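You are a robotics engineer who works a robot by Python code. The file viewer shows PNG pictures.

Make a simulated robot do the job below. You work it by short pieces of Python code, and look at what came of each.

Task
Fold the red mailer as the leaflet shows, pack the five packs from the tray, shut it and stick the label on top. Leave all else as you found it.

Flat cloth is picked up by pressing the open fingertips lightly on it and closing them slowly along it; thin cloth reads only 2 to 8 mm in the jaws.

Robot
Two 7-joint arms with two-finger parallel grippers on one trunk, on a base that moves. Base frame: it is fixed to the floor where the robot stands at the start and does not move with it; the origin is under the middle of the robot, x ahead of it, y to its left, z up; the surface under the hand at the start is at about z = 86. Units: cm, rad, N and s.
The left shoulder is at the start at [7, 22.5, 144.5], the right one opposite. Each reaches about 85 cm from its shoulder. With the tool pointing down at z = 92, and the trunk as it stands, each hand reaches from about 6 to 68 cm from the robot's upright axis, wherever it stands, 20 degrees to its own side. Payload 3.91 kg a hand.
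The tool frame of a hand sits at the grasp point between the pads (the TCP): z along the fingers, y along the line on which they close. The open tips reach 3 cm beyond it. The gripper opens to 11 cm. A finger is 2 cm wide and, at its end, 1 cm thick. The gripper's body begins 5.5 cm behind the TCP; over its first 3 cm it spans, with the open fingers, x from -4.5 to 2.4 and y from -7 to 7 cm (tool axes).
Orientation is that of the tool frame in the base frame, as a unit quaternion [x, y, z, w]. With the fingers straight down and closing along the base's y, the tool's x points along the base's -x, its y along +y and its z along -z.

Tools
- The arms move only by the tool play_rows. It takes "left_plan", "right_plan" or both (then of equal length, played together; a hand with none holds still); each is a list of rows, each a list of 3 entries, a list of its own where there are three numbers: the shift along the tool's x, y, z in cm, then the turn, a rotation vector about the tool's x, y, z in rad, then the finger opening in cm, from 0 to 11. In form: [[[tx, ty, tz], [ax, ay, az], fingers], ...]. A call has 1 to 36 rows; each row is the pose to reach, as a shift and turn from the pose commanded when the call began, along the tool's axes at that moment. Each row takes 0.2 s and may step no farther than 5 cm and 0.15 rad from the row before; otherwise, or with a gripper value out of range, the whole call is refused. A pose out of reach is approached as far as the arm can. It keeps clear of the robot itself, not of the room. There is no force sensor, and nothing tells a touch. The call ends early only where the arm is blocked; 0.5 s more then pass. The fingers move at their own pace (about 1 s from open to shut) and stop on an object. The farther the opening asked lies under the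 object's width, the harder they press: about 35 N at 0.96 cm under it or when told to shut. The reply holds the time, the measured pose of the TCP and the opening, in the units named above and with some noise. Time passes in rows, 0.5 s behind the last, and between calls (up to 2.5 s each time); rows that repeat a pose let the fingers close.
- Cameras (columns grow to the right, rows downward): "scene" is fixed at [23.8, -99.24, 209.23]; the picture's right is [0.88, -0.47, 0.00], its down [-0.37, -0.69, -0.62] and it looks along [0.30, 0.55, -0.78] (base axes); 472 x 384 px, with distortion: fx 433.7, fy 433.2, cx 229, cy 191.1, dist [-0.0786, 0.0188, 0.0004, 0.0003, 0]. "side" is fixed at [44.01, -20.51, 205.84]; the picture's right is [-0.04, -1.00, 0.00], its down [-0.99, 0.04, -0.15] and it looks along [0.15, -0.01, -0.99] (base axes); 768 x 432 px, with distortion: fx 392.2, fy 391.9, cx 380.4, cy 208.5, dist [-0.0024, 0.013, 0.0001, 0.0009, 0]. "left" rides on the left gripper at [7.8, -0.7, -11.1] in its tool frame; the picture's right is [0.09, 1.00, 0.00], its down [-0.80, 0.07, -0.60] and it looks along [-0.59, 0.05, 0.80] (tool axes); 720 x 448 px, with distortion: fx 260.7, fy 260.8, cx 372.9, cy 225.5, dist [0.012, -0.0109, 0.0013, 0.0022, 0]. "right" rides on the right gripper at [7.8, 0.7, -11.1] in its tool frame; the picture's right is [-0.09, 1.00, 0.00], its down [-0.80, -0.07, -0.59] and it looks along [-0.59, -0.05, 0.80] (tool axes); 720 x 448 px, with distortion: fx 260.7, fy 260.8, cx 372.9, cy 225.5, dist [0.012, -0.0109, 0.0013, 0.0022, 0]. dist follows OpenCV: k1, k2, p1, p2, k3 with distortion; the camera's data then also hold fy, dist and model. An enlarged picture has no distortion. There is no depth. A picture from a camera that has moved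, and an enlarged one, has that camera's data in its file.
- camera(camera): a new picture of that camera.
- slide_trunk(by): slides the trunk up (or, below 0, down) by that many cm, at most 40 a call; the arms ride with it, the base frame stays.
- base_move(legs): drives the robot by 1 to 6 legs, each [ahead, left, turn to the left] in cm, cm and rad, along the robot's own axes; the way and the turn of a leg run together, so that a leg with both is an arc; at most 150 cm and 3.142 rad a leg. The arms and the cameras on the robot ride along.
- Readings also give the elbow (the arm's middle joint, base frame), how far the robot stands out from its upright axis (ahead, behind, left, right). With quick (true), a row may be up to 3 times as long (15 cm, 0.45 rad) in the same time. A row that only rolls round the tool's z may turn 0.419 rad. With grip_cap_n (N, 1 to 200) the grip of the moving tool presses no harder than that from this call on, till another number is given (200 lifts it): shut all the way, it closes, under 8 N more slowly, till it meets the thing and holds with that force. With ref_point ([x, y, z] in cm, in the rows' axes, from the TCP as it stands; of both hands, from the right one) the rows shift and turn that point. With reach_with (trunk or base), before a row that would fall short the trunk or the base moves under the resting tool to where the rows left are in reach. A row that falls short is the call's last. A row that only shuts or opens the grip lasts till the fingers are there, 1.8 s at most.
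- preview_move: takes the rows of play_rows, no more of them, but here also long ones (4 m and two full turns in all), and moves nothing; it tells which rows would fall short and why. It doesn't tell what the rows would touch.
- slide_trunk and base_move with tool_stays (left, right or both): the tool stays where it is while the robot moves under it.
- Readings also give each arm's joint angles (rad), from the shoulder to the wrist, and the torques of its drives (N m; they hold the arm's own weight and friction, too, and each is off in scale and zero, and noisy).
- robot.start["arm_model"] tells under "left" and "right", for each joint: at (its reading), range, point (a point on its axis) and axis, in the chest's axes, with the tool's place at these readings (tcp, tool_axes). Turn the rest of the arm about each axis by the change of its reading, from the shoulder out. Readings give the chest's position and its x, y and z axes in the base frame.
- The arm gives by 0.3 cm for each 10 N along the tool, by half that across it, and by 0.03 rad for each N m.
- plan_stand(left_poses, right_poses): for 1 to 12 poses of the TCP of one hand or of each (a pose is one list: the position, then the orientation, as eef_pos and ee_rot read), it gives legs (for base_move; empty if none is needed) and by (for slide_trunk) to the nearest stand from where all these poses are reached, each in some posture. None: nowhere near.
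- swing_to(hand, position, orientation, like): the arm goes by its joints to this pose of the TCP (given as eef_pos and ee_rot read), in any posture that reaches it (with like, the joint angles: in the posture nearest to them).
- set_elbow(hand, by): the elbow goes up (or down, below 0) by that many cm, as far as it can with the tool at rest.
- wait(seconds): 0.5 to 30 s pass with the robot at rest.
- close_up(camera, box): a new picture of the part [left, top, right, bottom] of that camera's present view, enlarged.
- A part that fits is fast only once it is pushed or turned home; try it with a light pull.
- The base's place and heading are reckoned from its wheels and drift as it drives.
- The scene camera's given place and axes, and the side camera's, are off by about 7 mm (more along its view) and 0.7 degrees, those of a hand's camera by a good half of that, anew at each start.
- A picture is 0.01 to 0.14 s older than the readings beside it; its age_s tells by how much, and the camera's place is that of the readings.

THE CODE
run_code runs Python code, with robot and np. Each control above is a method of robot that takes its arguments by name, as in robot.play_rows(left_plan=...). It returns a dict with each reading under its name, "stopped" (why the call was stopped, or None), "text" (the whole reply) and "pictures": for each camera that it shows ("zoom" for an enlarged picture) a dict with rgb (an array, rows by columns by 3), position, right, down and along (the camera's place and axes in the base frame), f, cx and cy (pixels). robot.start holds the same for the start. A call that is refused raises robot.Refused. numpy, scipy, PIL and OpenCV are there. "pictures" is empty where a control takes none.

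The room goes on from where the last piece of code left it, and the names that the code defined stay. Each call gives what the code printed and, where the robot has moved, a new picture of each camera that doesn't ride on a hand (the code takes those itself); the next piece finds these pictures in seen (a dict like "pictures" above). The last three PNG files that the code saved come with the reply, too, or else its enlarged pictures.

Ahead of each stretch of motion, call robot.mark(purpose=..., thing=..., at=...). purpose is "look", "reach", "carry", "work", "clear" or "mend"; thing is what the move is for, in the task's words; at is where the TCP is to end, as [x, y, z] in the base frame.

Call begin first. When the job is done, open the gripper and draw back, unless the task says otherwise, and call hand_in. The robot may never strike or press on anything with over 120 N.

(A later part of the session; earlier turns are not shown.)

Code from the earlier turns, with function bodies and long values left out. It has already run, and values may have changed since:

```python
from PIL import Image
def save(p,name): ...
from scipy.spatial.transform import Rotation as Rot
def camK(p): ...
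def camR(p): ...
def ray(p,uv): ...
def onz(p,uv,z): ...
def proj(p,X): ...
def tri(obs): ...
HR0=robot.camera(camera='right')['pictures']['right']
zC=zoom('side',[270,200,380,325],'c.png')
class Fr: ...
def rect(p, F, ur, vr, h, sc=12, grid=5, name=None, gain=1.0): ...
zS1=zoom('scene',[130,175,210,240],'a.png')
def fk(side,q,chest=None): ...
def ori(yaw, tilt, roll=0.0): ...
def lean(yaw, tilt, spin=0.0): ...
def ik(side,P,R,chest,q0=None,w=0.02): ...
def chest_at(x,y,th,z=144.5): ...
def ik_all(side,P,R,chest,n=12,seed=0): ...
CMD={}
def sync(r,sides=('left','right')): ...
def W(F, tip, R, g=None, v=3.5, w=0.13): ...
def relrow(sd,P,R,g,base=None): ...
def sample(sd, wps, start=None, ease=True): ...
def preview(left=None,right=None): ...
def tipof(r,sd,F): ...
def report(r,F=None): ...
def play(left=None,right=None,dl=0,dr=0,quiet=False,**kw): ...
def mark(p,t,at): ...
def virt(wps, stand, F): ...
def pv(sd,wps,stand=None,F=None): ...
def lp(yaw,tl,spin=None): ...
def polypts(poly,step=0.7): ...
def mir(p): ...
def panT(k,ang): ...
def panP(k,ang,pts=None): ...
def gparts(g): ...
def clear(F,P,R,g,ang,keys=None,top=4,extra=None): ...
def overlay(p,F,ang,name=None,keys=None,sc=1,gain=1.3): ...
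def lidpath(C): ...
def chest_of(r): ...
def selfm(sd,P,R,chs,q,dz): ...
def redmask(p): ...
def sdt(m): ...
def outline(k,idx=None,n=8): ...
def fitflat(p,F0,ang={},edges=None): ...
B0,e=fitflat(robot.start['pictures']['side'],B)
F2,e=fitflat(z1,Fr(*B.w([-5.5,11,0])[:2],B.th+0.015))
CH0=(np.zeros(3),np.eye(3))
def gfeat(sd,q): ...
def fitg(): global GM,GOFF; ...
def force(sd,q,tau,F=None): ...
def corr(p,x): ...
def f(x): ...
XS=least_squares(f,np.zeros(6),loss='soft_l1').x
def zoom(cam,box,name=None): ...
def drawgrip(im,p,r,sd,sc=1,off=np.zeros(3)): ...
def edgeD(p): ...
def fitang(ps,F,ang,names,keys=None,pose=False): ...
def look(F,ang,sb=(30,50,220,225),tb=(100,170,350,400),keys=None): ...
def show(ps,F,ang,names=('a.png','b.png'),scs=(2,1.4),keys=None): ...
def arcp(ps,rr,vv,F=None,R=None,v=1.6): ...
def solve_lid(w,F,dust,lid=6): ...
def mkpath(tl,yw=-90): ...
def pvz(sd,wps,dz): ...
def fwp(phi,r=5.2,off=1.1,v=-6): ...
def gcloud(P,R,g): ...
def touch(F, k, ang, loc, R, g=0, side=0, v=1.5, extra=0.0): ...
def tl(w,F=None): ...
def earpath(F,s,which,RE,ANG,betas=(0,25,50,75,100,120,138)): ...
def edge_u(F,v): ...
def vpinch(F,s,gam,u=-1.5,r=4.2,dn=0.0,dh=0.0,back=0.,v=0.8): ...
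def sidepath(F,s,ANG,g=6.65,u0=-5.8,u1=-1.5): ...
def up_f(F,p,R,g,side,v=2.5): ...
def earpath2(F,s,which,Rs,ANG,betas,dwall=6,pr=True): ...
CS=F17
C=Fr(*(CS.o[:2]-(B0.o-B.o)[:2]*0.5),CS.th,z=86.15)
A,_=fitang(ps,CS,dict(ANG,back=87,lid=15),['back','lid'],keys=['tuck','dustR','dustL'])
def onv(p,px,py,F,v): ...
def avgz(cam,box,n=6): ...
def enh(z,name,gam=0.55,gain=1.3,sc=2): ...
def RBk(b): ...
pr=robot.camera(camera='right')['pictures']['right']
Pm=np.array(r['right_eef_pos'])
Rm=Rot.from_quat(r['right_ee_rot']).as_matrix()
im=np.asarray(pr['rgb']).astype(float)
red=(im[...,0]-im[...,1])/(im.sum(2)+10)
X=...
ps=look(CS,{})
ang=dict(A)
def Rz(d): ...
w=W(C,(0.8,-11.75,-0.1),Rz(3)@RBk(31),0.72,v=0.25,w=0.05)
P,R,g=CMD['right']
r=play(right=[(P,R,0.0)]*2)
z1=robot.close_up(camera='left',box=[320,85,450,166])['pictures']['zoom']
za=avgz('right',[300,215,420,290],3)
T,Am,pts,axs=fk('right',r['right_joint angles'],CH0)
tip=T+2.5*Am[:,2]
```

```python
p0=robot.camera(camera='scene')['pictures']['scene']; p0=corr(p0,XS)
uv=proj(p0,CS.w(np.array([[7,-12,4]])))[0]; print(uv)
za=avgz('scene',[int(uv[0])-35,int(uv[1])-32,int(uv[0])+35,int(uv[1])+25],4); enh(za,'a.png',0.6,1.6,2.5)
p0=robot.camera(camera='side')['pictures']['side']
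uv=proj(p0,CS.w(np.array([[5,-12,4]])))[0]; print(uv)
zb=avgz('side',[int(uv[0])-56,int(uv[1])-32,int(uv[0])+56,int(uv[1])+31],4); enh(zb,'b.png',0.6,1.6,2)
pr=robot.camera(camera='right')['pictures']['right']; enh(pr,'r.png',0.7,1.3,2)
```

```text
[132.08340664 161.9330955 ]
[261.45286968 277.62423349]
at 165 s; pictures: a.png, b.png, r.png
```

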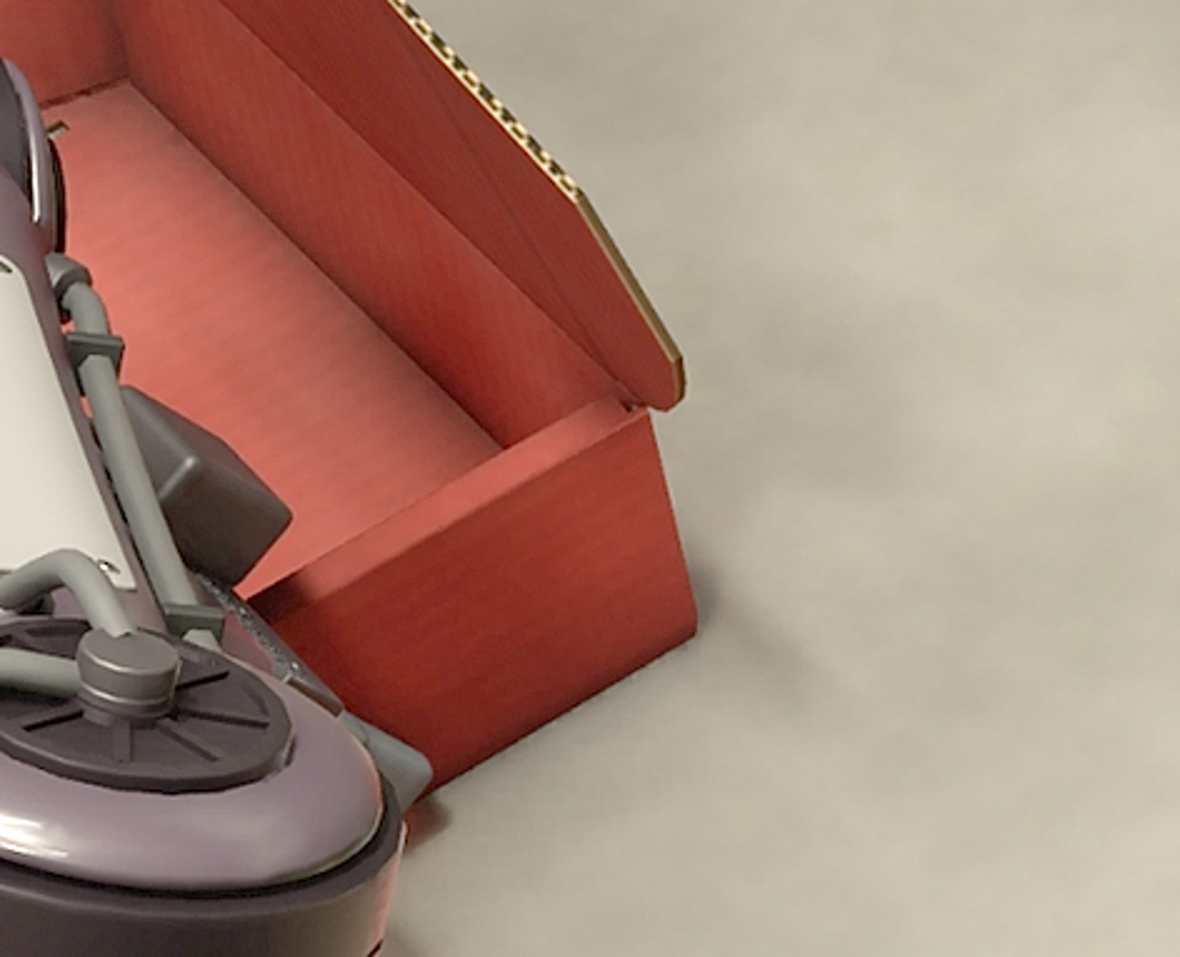

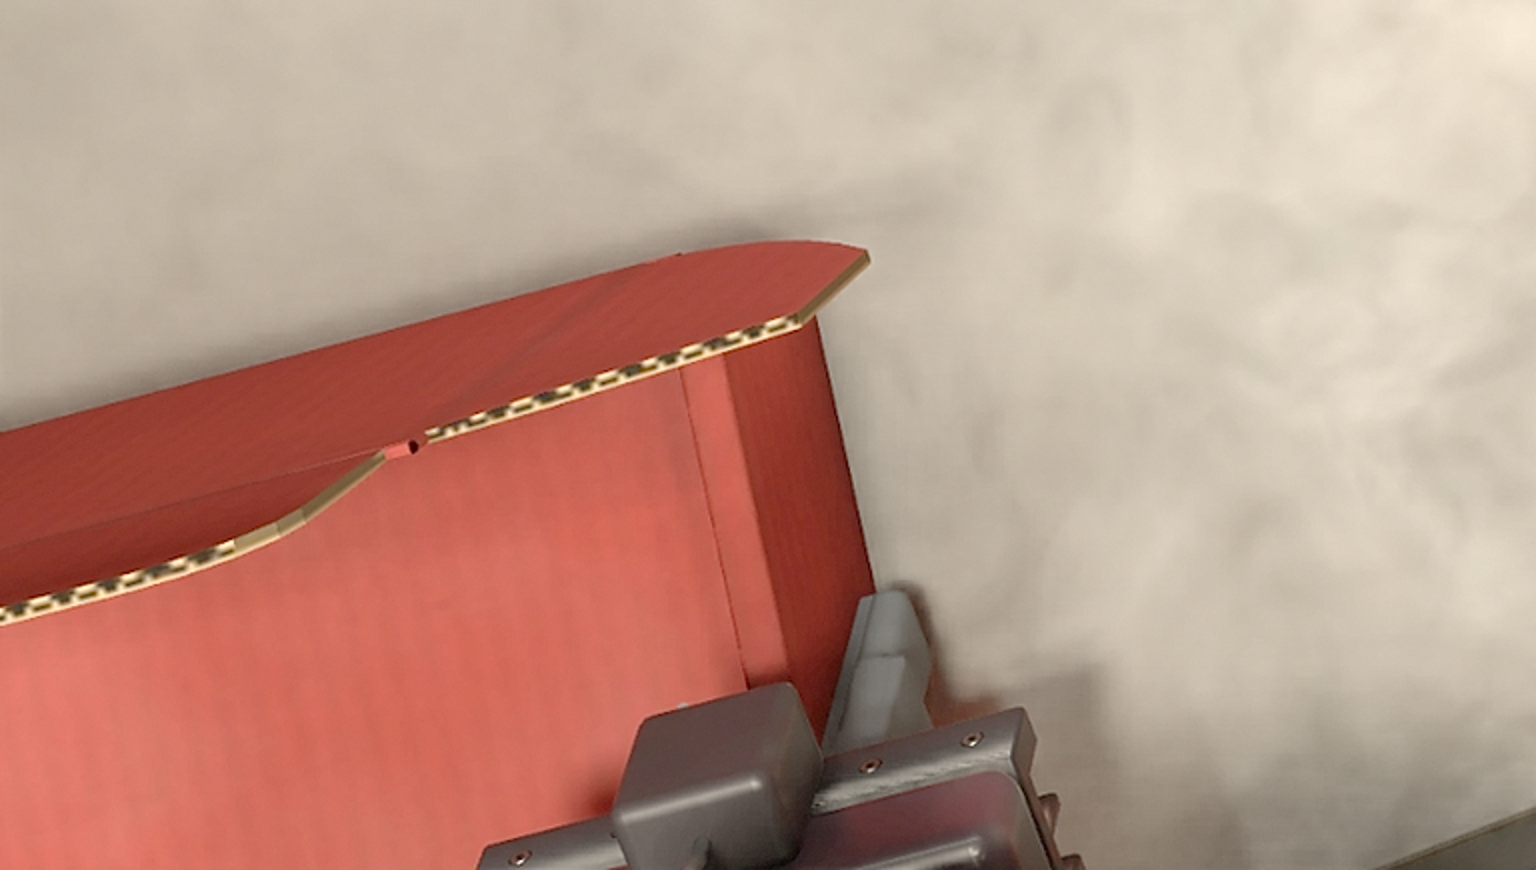

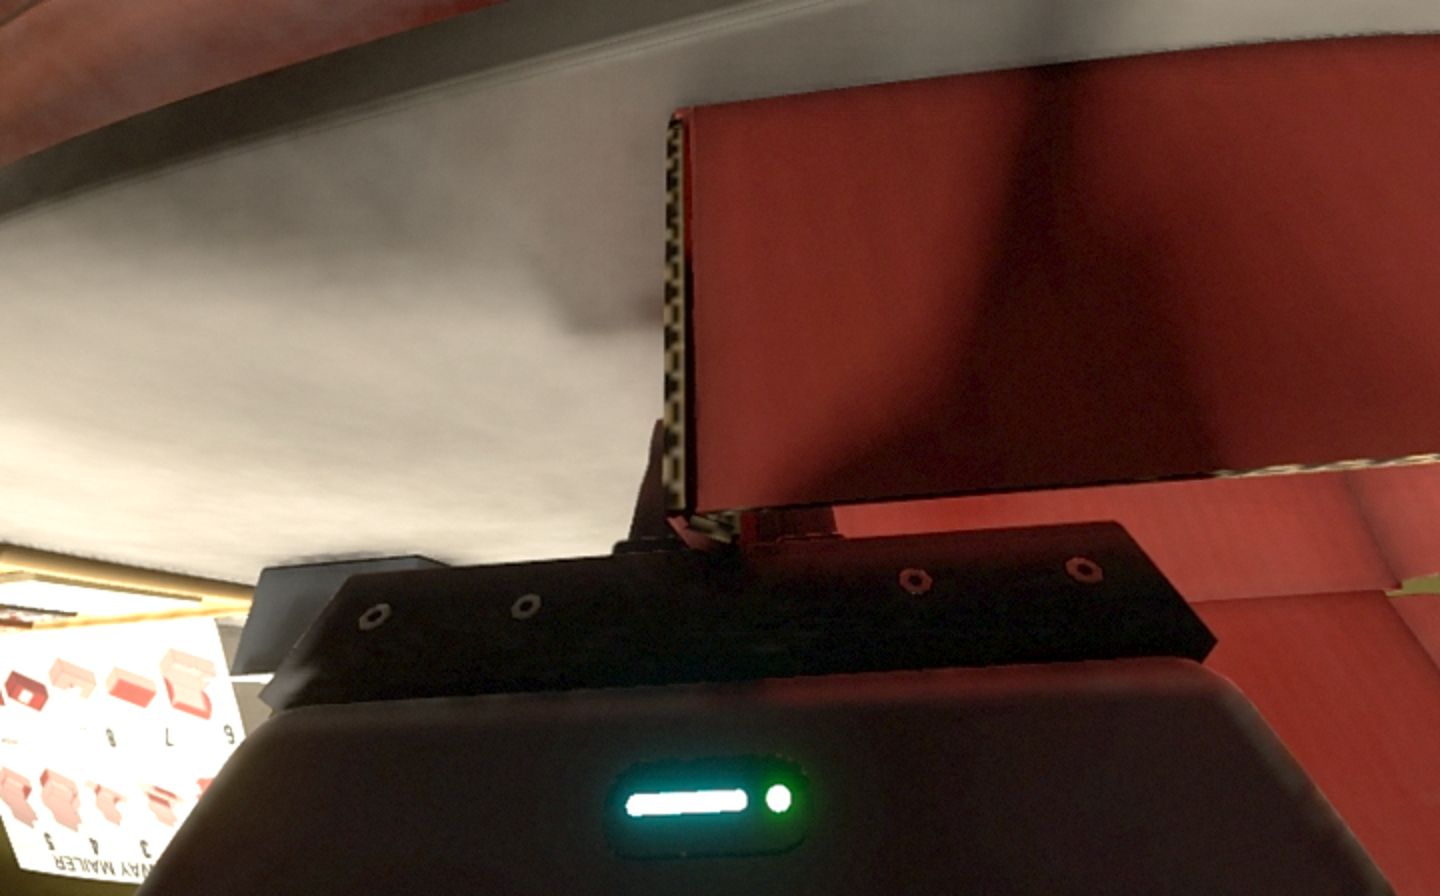

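```python
P,R,g=CMD['right']
E=P+R@np.array([2.2,0,-5.7])
def about(P,R,E,axis,deg):
    Q=Rot.from_rotvec(np.radians(deg)*np.array(axis)).as_matrix(); return E+Q@(P-E),Q@R
ax=-(C.R@Rz(3))[:,1]
rows=[(P,R,1.3)]*3+[(*about(P,R,E,ax,d),1.3) for d in (2,4,6)]
print([C.l(p[0]+3*p[1][:,2]).round(2) for p in rows[2:]])
r=play(right=rows)
print(r['text'][-120:])
print(force('right',r['right_joint angles'],r['right_joint torques']))
z1=robot.close_up(camera='left',box=[320,85,450,166])['pictures']['zoom']; enh(z1,'a.png',0.55,1.2,1)
za=avgz('right',[300,215,420,290],3); enh(za,'b.png',0.5,1.8,1.5)
```

```text
[array([  0.8 , -11.75,  -0.1 ]), array([  1.02, -11.74,   0.13]), array([  1.23, -11.73,   0.36]), array([  1.43, -11.72,   0.6 ])]
left tip [-0.3  10.77  7.18] dev [ 0.1  -0.02  0.35] drot [-0.009  0.005 -0.003] g 4.22 elbow [-20.  43.  41.] 
    q [0.956, 1.353, -1.899, 1.621, 0.093, 1.007, 0.757] tau [4.64, 6.12, 2.03, 0.4, -0.03, -0.68, -0.28]
right tip [  1.24 -11.62   1.65] dev [-0.11  0.08  1.1 ] drot [0.005 0.032 0.003] g 1.27 elbow [-15. -43.  35.] 
    q [1.185, 0.386, -1.873, 1.861, -0.834, -1.014, 2.51] tau [5.71, 2.31, -1.9, -1.79, -1.22, 0.4, -0.07]
t 166.9 stopped None chest z 132.51 base [-4.42, 12.3, -0.004]
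est position: [-4.48, 12.6, 132.51]
chest axes: [[1.0, 0.0001, -0.0001], [-0.0001, 1.0, -0.0016], [0.0001, 0.0016, 1.0]]
[  1.1  -2.5 -23.5]
at 167 s; pictures: scene, side, a.png, b.png
```

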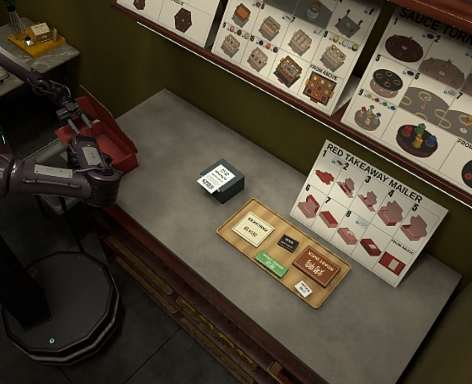

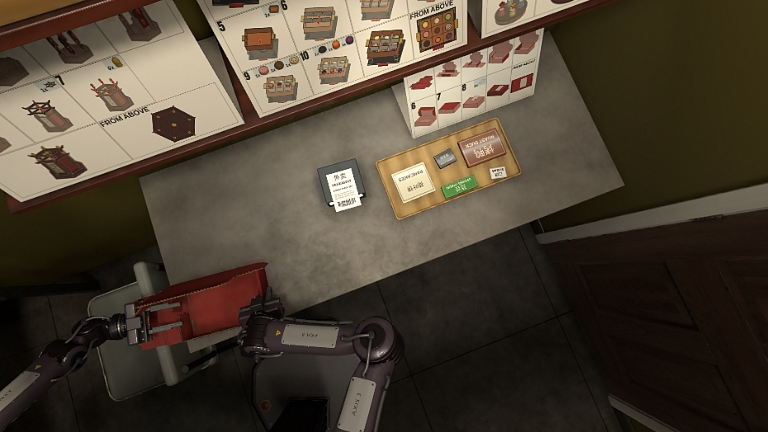

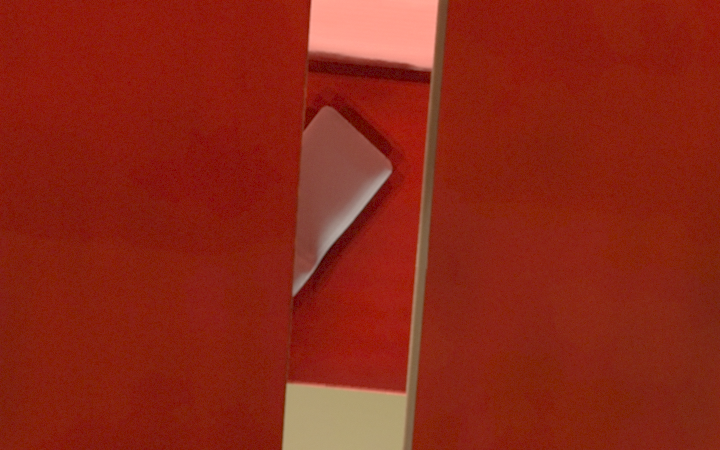

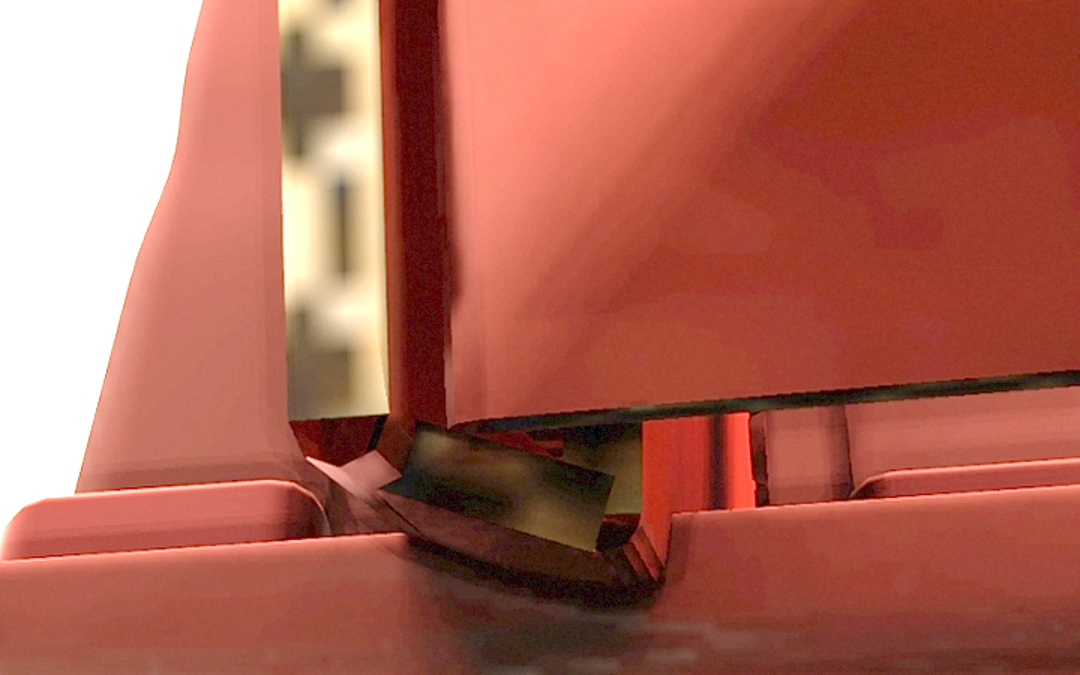

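```python
import os,glob
print(os.getcwd()); fs=sorted(glob.glob('*.png'),key=os.path.getmtime); print(len(fs)); print(fs[:150])
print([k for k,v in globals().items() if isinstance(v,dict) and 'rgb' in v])
```

```text
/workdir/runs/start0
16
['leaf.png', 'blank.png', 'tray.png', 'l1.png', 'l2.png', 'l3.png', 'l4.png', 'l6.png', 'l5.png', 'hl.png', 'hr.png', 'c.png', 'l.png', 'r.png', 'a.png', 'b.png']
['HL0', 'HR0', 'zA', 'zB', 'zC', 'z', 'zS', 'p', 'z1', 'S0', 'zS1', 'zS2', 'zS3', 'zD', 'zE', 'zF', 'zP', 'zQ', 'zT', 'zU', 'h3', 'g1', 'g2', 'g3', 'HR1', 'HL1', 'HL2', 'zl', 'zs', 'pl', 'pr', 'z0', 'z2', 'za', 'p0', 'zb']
at 167 s; pictures: none, as the robot has not moved
```

```python
for k,v in list(globals().items()):
    if isinstance(v,dict) and 'rgb' in v:
        print(k,np.asarray(v['rgb']).shape,np.round(v['position'],0),round(v['f']), proj(v,B0.w(np.array([[4,27.5,0.2],[4,-27.5,0.2],[-4,-27.5,0.2]]))).round(0).tolist())
print(B0.__dict__)
```

```text
HL0 (448, 720, 3) [ 38.  41. 115.] 261 [[374.0, 24.0], [-47.0, 164.0], [-64.0, 114.0]]
HR0 (448, 720, 3) [ 30.  -1. 108.] 261 [[829.0, 121.0], [310.0, 284.0], [271.0, 239.0]]
zA (435, 768, 3) [ 44. -21. 206.] 1421 [[194.0, 218.0], [824.0, -14.0], [856.0, 75.0]]
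zB (435, 768, 3) [ 44. -21. 206.] 1549 [[117.0, 593.0], [804.0, 340.0], [839.0, 438.0]]
zC (435, 768, 3) [ 44. -21. 206.] 1364 [[-138.0, 348.0], [467.0, 125.0], [498.0, 212.0]]
z (450, 720, 3) [30. 51. 89.] 1445 [[1089.0, -215.0], [576.0, 149.0], [386.0, 132.0]]
zS (383, 472, 3) [ 24. -99. 209.] 1166 [[106.0, 87.0], [353.0, 288.0], [307.0, 324.0]]
p (435, 768, 3) [ 44. -21. 206.] 742 [[289.0, 246.0], [618.0, 125.0], [635.0, 172.0]]
z1 (450, 720, 3) [30. 51. 89.] 1445 [[1103.0, -251.0], [579.0, 142.0], [388.0, 124.0]]
S0 (432, 768, 3) [ 44. -21. 206.] 392 [[175.0, 300.0], [349.0, 236.0], [358.0, 261.0]]
zS1 (383, 472, 3) [ 24. -99. 209.] 2538 [[-199.0, -258.0], [338.0, 178.0], [239.0, 256.0]]
zS2 (383, 472, 3) [ 24. -99. 209.] 2531 [[-256.0, 137.0], [279.0, 571.0], [180.0, 650.0]]
zS3 (383, 472, 3) [ 24. -99. 209.] 1521 [[281.0, 137.0], [603.0, 398.0], [543.0, 445.0]]
zD (435, 768, 3) [ 44. -21. 206.] 776 [[377.0, 198.0], [721.0, 71.0], [739.0, 120.0]]
zE (383, 472, 3) [ 24. -99. 209.] 834 [[17.0, 279.0], [193.0, 422.0], [161.0, 448.0]]
zF (435, 768, 3) [ 44. -21. 206.] 947 [[441.0, 580.0], [861.0, 426.0], [882.0, 485.0]]
zP (383, 472, 3) [ 24. -99. 209.] 2670 [[-546.0, -117.0], [19.0, 341.0], [-86.0, 424.0]]
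zQ (435, 768, 3) [ 44. -21. 206.] 2435 [[-673.0, 933.0], [407.0, 535.0], [462.0, 689.0]]
zT (383, 472, 3) [ 24. -99. 209.] 1309 [[-339.0, -179.0], [-62.0, 46.0], [-113.0, 87.0]]
zU (435, 768, 3) [ 44. -21. 206.] 1483 [[-656.0, 719.0], [1.0, 477.0], [35.0, 571.0]]
h3 (450, 720, 3) [ 30.  -1. 108.] 682 [[1102.0, -216.0], [-507.0, 274.0], [-607.0, 156.0]]
g1 (383, 472, 3) [ 24. -99. 209.] 1954 [[106.0, 16.0], [520.0, 352.0], [443.0, 412.0]]
g2 (383, 472, 3) [ 24. -99. 209.] 1995 [[225.0, 458.0], [647.0, 800.0], [569.0, 862.0]]
g3 (435, 768, 3) [ 44. -21. 206.] 1893 [[671.0, 315.0], [1511.0, 6.0], [1554.0, 125.0]]
HR1 (448, 720, 3) [ 25.  11. 108.] 261 [[711.0, 166.0], [229.0, 311.0], [184.0, 274.0]]
HL1 (448, 720, 3) [ 34.  54. 115.] 261 [[241.0, 67.0], [-77.0, 191.0], [-39.0, 157.0]]
HL2 (448, 720, 3) [38. 71. 99.] 261 [[277.0, 116.0], [330.0, 199.0], [304.0, 197.0]]
zl (450, 720, 3) [30. 51. 89.] 1302 [[1092.0, -220.0], [629.0, 109.0], [457.0, 93.0]]
zs (383, 472, 3) [ 24. -99. 209.] 1159 [[163.0, 198.0], [408.0, 397.0], [363.0, 432.0]]
pl (448, 720, 3) [30. 51. 89.] 261 [[517.0, 46.0], [424.0, 112.0], [389.0, 109.0]]
pr (448, 720, 3) [25. 11. 96.] 261 [[732.0, 185.0], [115.0, 253.0], [12.0, 222.0]]
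z0 (450, 720, 3) [30. 51. 89.] 1956 [[1347.0, -180.0], [652.0, 313.0], [394.0, 289.0]]
z2 (450, 720, 3) [ 26.  12. 102.] 1288 [[579.0, 257.0], [-2189.0, 680.0], [-2547.0, 462.0]]
za (450, 720, 3) [25. 11. 95.] 1564 [[2602.0, -302.0], [-1161.0, 135.0], [-1891.0, -35.0]]
p0 (432, 768, 3) [ 44. -21. 206.] 392 [[175.0, 300.0], [349.0, 236.0], [358.0, 261.0]]
zb (435, 768, 3) [ 44. -21. 206.] 2685 [[-205.0, 379.0], [985.0, -60.0], [1046.0, 110.0]]
{'o': array([42.1018467 , 13.65576548, 86.        ]), 'th': np.float64(0.31472093476230445), 'R': array([[ 0.9508828 , -0.30955112,  0.        ],
       [ 0.30955112,  0.9508828 ,  0.        ],
       [ 0.        ,  0.        ,  1.        ]])}
at 167 s; pictures: none, as the robot has not moved
```

View /workdir/runs/start0/l5.png

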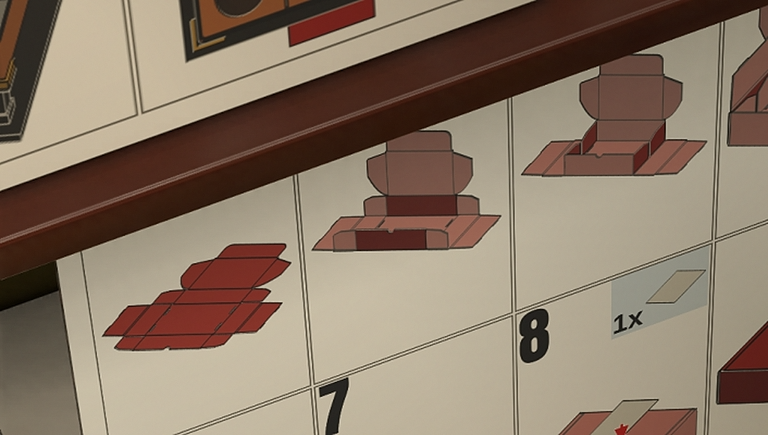

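```python
ims=[rect(q,B0,(-9,9),(-30,-17),0.3,sc=40,grid=1,gain=1.4) for q in (zS1,HR0,zC)]
Image.fromarray(np.concatenate(ims,1)).save('a.png')
im=rect(zS1,B0,(-9,9),(-22,-9),0.3,sc=50,grid=1,gain=1.4); Image.fromarray(im).save('b.png')
```

```text
at 167 s; pictures: a.png, b.png
```

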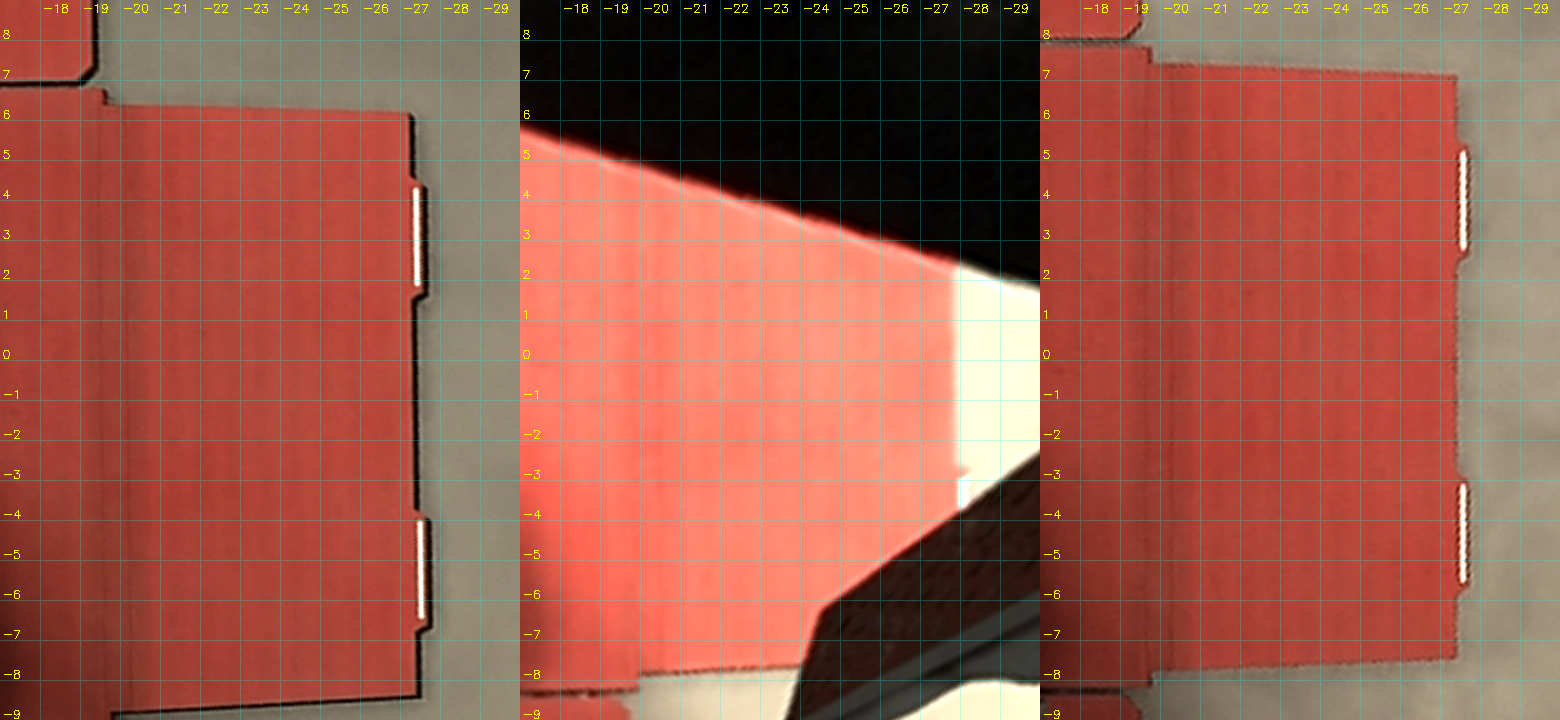

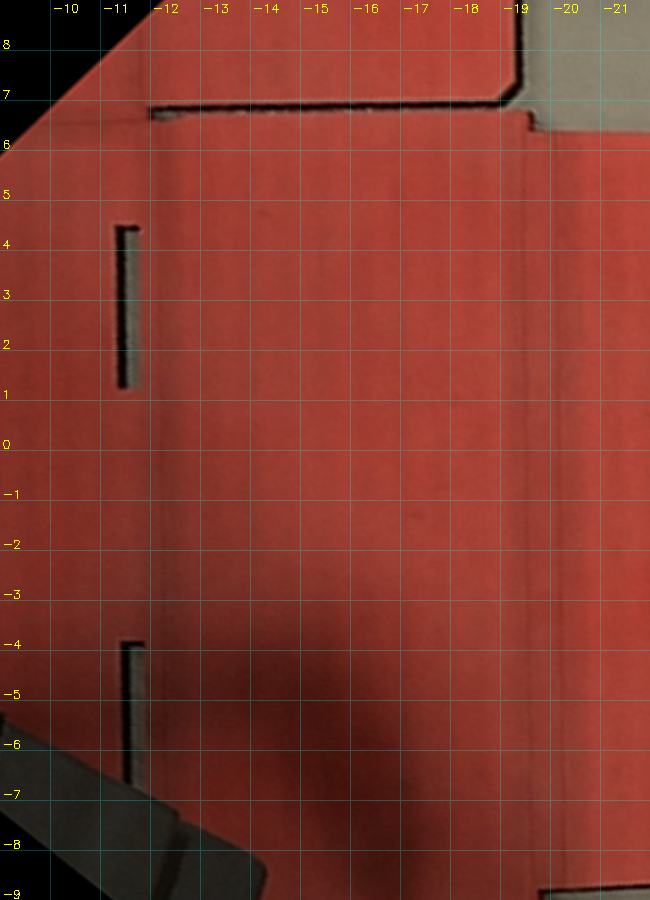

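```python
P,R,g=CMD['right']
E=P+R@np.array([2.2,0,-5.7]); axu=(C.R@Rz(3))[:,0]
rows=[]
for d,dz in [(-1.5,0),(-3,0),(-4.5,0.1),(-4.5,0.35),(-4.5,0.6),(-4.5,0.8)]:
    p,q=about(P,R,E,axu,d); rows.append((p-np.array([0,0,dz]),q,1.3))
print([C.l(p[0]+3*p[1][:,2]).round(2) for p in rows[2:]])
r=play(right=rows)
print(r['text'][-120:])
print(force('right',r['right_joint angles'],r['right_joint torques']))
z1=robot.close_up(camera='left',box=[320,85,450,166])['pictures']['zoom']; enh(z1,'a.png',0.55,1.2,1)
za=avgz('right',[300,215,420,290],3); enh(za,'b.png',0.5,1.8,1.5)
```

```text
[array([  1.45, -12.16,   0.52]), array([  1.45, -12.16,   0.27]), array([  1.45, -12.16,   0.02]), array([  1.45, -12.16,  -0.18])]
left tip [-0.31 10.76  7.19] dev [ 0.09 -0.03  0.36] drot [-0.009  0.004 -0.005] g 4.22 elbow [-20.  43.  41.] 
    q [0.96, 1.356, -1.899, 1.623, 0.087, 1.007, 0.757] tau [4.87, 6.21, 1.77, 0.98, -0.19, -0.36, -0.23]
right tip [  1.28 -11.7    1.63] dev [-0.1   0.31  1.86] drot [0.037 0.03  0.029] g 1.43 elbow [-14. -42.  35.] 
    q [1.182, 0.358, -1.859, 1.845, -0.906, -1.033, 2.52] tau [-1.56, 2.89, -5.26, -3.69, -1.79, 1.26, 0.1]
t 168.5 stopped None chest z 132.36 base [-4.42, 12.3, -0.004]
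37.6]
chest position: [-4.48, 12.45, 132.36]
chest axes: [[1.0, 0.0, 0.0008], [0.0, 1.0, -0.001], [-0.0008, 0.001, 1.0]]
[  2.   -2.7 -35.9]
at 169 s; pictures: scene, side, a.png, b.png
```

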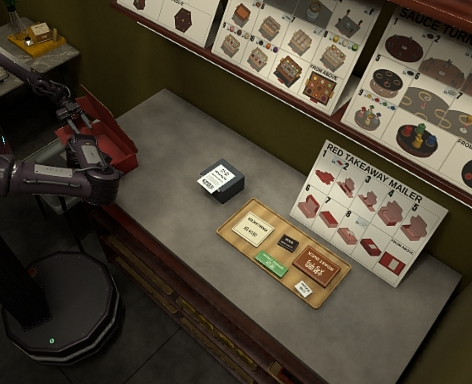

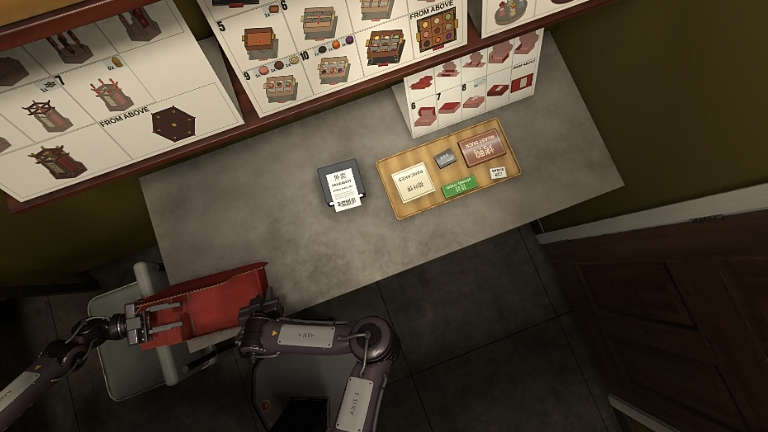

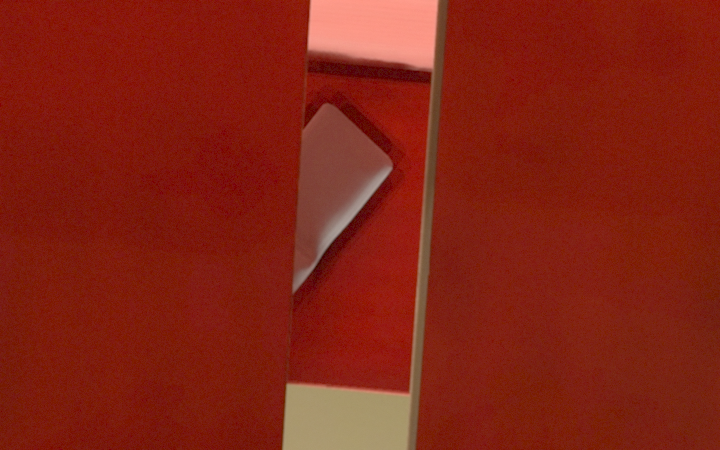

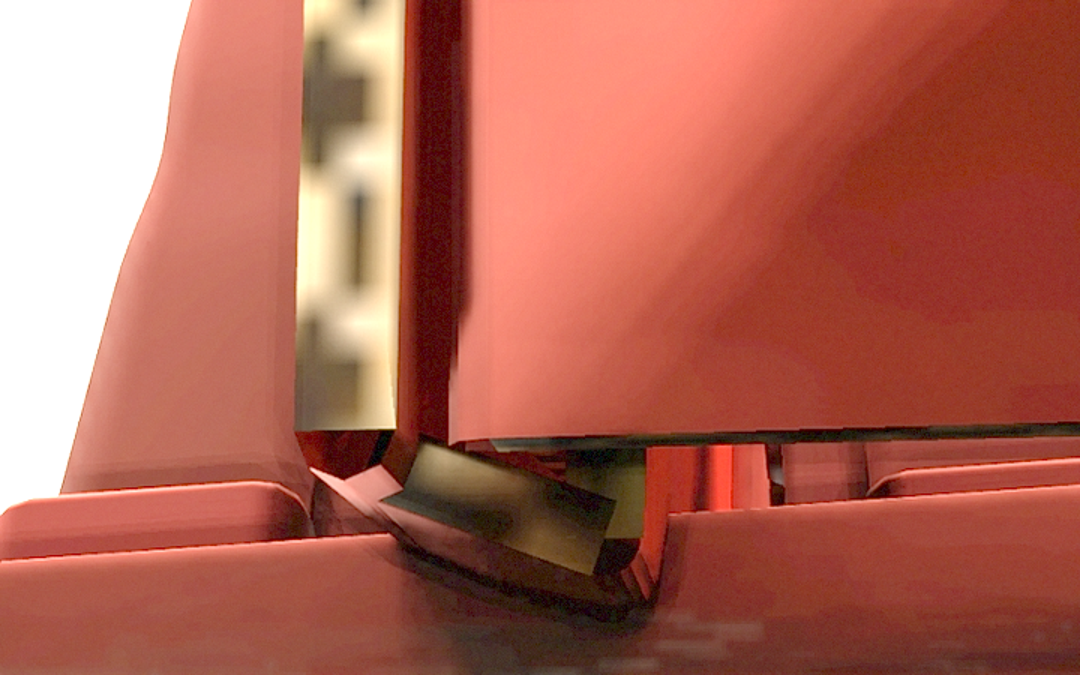

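```python
w1=W(C,(1.2,-11.7,2.6),Rz(3)@RBk(33),1.8,v=1.0,w=0.09); w2=W(C,(1.0,-11.65,3.8),Rz(3)@RBk(12),1.8,v=1.0,w=0.09)
print(pv('right',[w1,w2]))
mark('work','right inner wall of the mailer',w2)
r=play(right=[w1,w2])
print(force('right',r['right_joint angles'],r['right_joint torques']))
z1=robot.close_up(camera='left',box=[320,85,450,166])['pictures']['zoom']; enh(z1,'a.png',0.55,1.2,1)
za=avgz('right',[315,50,450,170],3); enh(za,'b.png',0.6,1.8,2)
pr=robot.camera(camera='right')['pictures']['right']; enh(pr,'r.png',0.7,1.3,1.5)
```

```text
every row is in reach
left tip [-0.27 10.71  7.17] dev [ 0.13 -0.08  0.34] drot [-0.009  0.005 -0.003] g 4.29 elbow [-20.  43.  41.] 
    q [0.962, 1.363, -1.902, 1.635, 0.084, 1.005, 0.75] tau [4.93, 5.66, 2.16, -0.53, 0.11, -0.83, -0.22]
right tip [  0.95 -11.63   3.86] dev [-0.06 -0.    0.06] drot [ 0.008 -0.005  0.006] g 1.81 elbow [-13. -40.  37.] 
    q [1.236, 0.283, -1.63, 1.679, -1.34, -0.531, 2.679] tau [21.03, -0.07, 5.65, 1.46, -0.35, -0.54, -0.18]
t 170.7 stopped None chest z 132.4 base [-4.42, 12.3, -0.004]
[-1.2 -2.   3.5]
at 171 s; pictures: scene, side, a.png, b.png, r.png
```

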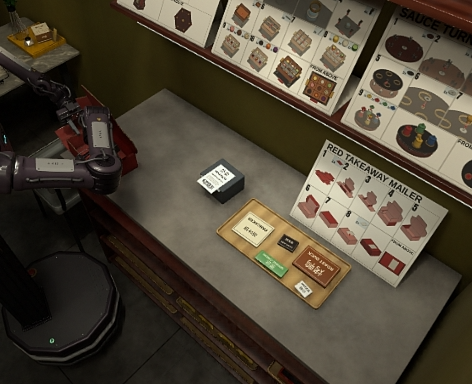

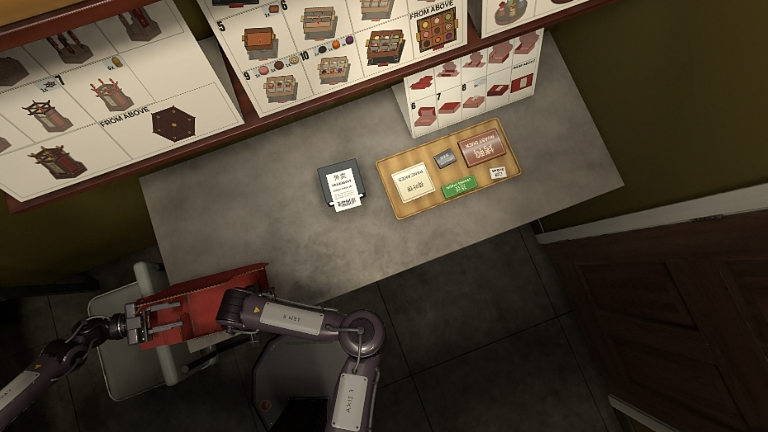

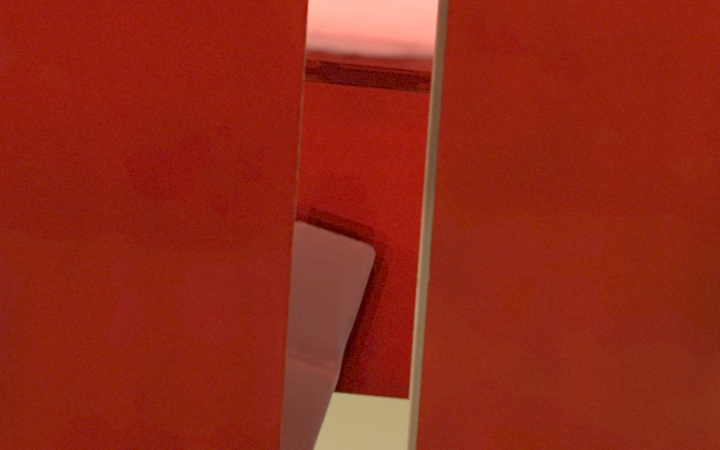

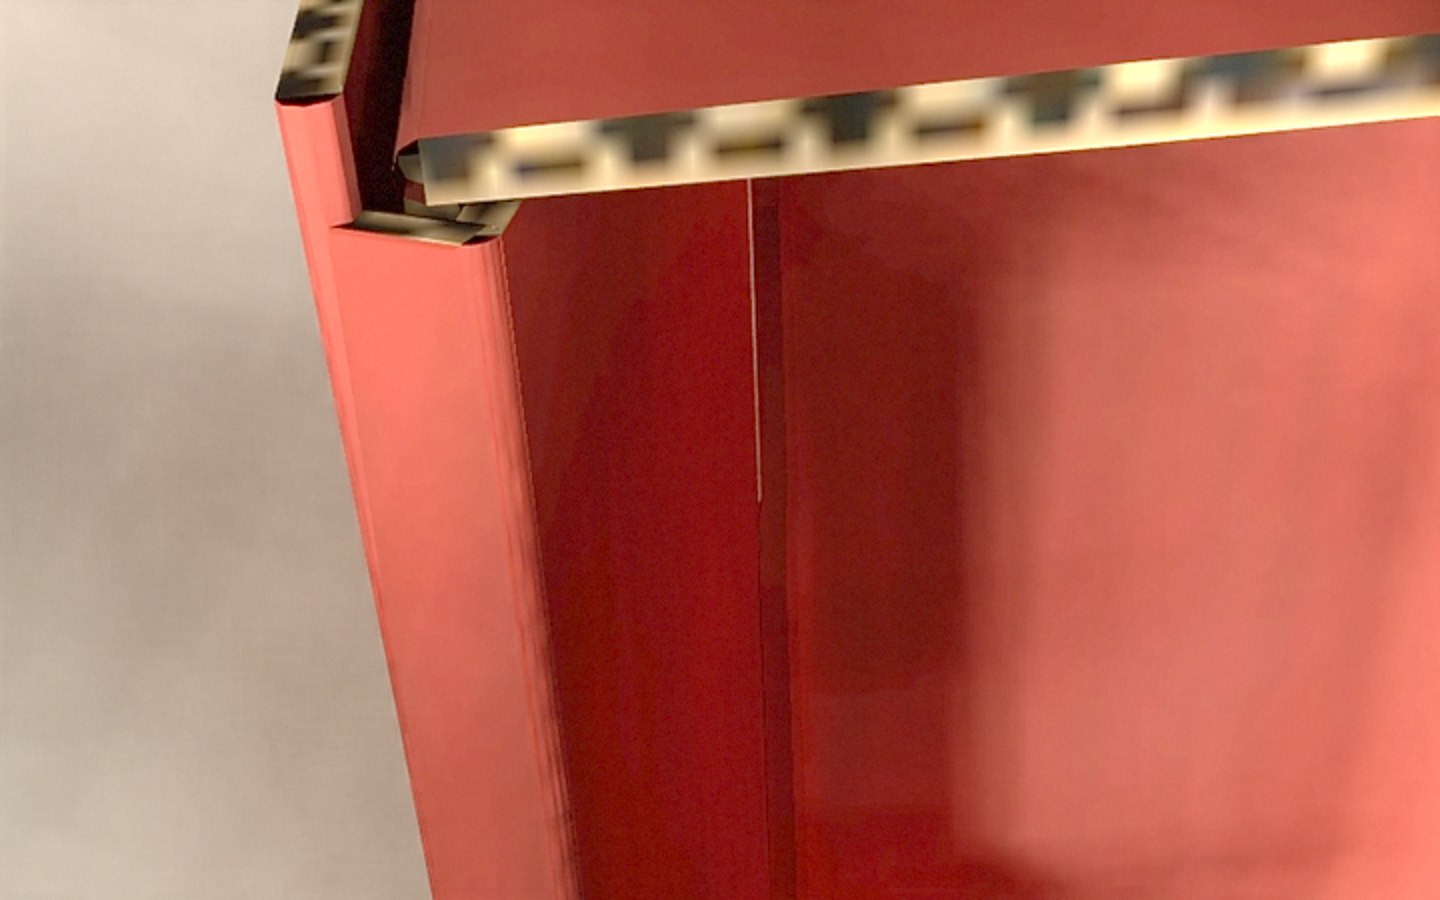

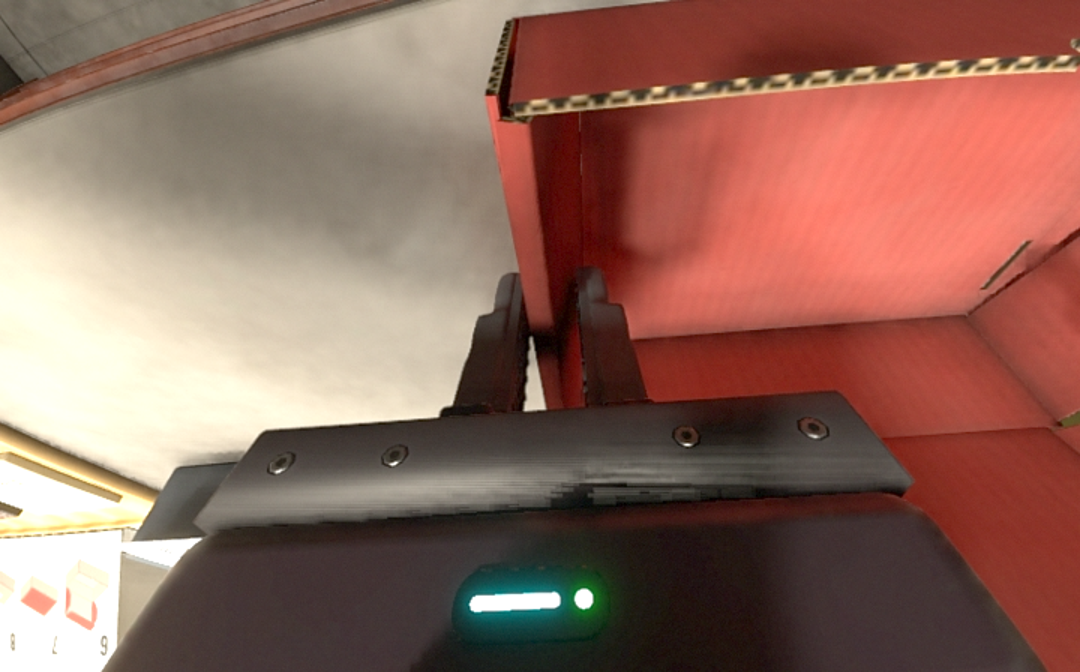

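```python
def rotF(F,piv,deg,sh=(0,0)):
    pw=F.w([piv[0],piv[1],0]); Q=Rz(deg); o=pw+Q@(F.o-pw)+F.R@np.array([sh[0],sh[1],0]); return Fr(o[0],o[1],F.th+np.radians(deg),F.o[2])
C3=rotF(C,(-0.3,11),3.2); CS3=rotF(CS,(-0.3,11),3.2)
print(C3.l(C.w([0.85,-11.65,1.14])), tipof(r,'right',C3), tipof(r,'left',C3))
def Rx(d): return Rot.from_euler('x',d,degrees=True).as_matrix()
def inner(F,s,u,vin,h,roll,back,g,v=0.8,w=0.09):
    # inner finger's pad tip at (u,vin,h); roll>0 = body over the box
    sg=1 if s=='L' else -1; R=Rx(sg*roll)@RBk(back)
    return W(F,np.array([u,sg*vin,h])+R[:,1]*sg*g/2,R,g,v=v,w=w)
ang=dict(A); ang.update(brR=65,inR=115,bearR=90,back=90,front=90)
wps=[inner(C3,'R',0.3,10.9,3.7,10,18,2.7),inner(C3,'R',3.5,11.0,3.3,22,40,3.7),inner(C3,'R',3.5,11.6,2.5,22,40,3.7),inner(C3,'R',3.5,11.7,1.2,22,40,3.7)]
print(pv('right',wps))
for w in wps: print(tl(w,C3),clear(C3,w['P'],w['R'],w['g'],ang,top=8))
```

```text
[ -0.41615021 -11.67887804   1.14      ] [ -0.31580121 -11.65953991   3.85889268] [-0.28124725 10.71104672  7.16896896]
every row is in reach
[  0.3 -12.2   3.9] [(0.7, 'inR', 'tip+'), (0.8, 'brR', 'fin-'), (0.8, 'outR', 'fin-'), (1.0, 'outR', 'tip-'), (1.1, 'bearR', 'tip+'), (1.1, 'fearR', 'tip+'), (1.1, 'inR', 'fin+'), (1.2, 'fearR', 'fin-')]
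[  3.5 -12.7   4. ] [(0.4, 'inR', 'tip+'), (0.8, 'bearR', 'tip+'), (1.0, 'brR', 'fin-'), (1.0, 'front', 'cam'), (1.0, 'inR', 'fin+'), (1.0, 'outR', 'fin-'), (1.0, 'outR', 'tip+'), (1.1, 'brR', 'body')]
[  3.5 -13.3   3.2] [(-0.0, 'inR', 'tip+'), (0.2, 'bearR', 'tip+'), (0.2, 'brR', 'body'), (0.2, 'inR', 'body'), (0.4, 'front', 'cam'), (0.4, 'inR', 'fin+'), (0.5, 'outR', 'tip+'), (0.6, 'outR', 'body')]
[  3.5 -13.4   1.9] [(-0.7, 'brR', 'body'), (-0.7, 'inR', 'body'), (-0.5, 'front', 'cam'), (-0.4, 'outR', 'body'), (-0.0, 'fearR', 'body'), (-0.0, 'inR', 'tip+'), (0.1, 'bearR', 'tip+'), (0.3, 'base', 'tip+')]
at 171 s; pictures: scene, side
```

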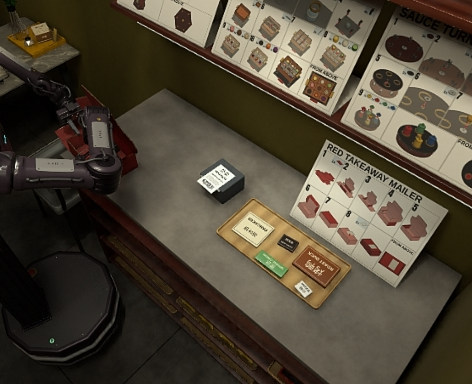

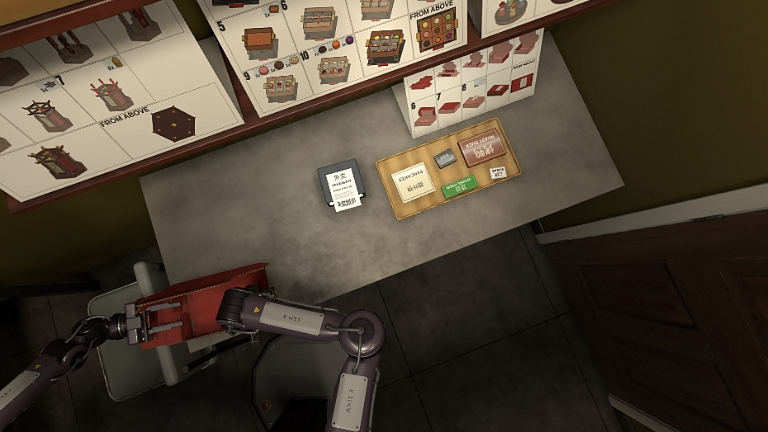

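```python
wps=[inner(C3,'R',1.2,10.6,3.7,12,22,3.7,v=1.0,w=0.11),inner(C3,'R',3.2,10.9,3.3,22,40,3.7,v=1.0,w=0.11),inner(C3,'R',3.2,11.35,2.75,22,40,3.7,v=0.35),inner(C3,'R',3.2,11.75,1.3,22,40,3.7,v=0.35)]
rows=[(p,q,3.7) for p,q,g in sample('right',wps)]
mark('work','right inner wall of the mailer',wps[-1])
r=play(right=rows)
print(r['text'][-120:])
print(force('right',r['right_joint angles'],r['right_joint torques']), tipof(r,'right',C3))
z1=robot.close_up(camera='left',box=[320,85,450,166])['pictures']['zoom']; enh(z1,'a.png',0.55,1.2,1)
pr=robot.camera(camera='right')['pictures']['right']; enh(pr,'r.png',0.6,1.5,1.5)
```

```text
left tip [-0.25 10.77  7.17] dev [ 0.14 -0.02  0.33] drot [-0.012  0.007 -0.002] g 4.23 elbow [-20.  43.  41.] 
    q [0.956, 1.354, -1.901, 1.625, 0.093, 1.004, 0.756] tau [4.42, 5.68, 1.91, -0.07, -0.14, -0.62, -0.27]
right tip [  4.45 -12.81   2.62] dev [-0.1   0.38  0.65] drot [0.008 0.006 0.011] g 3.71 elbow [-11. -32.  37.] 
    q [1.278, 0.005, -1.99, 1.585, -1.414, -1.051, 2.95] tau [13.47, 2.18, 1.0, -1.03, -0.92, 0.55, -0.17]
t 173.8 stopped None chest z 132.58 base [-4.42, 12.31, -0.004]
st position: [-4.37, 12.74, 132.58]
chest axes: [[1.0, 0.0001, -0.0013], [-0.0001, 1.0, -0.0027], [0.0013, 0.0027, 1.0]]
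[  1.7  -4.3 -14. ] [  3.11501276 -13.03757273   2.62066236]
at 174 s; pictures: scene, side, a.png, r.png
```

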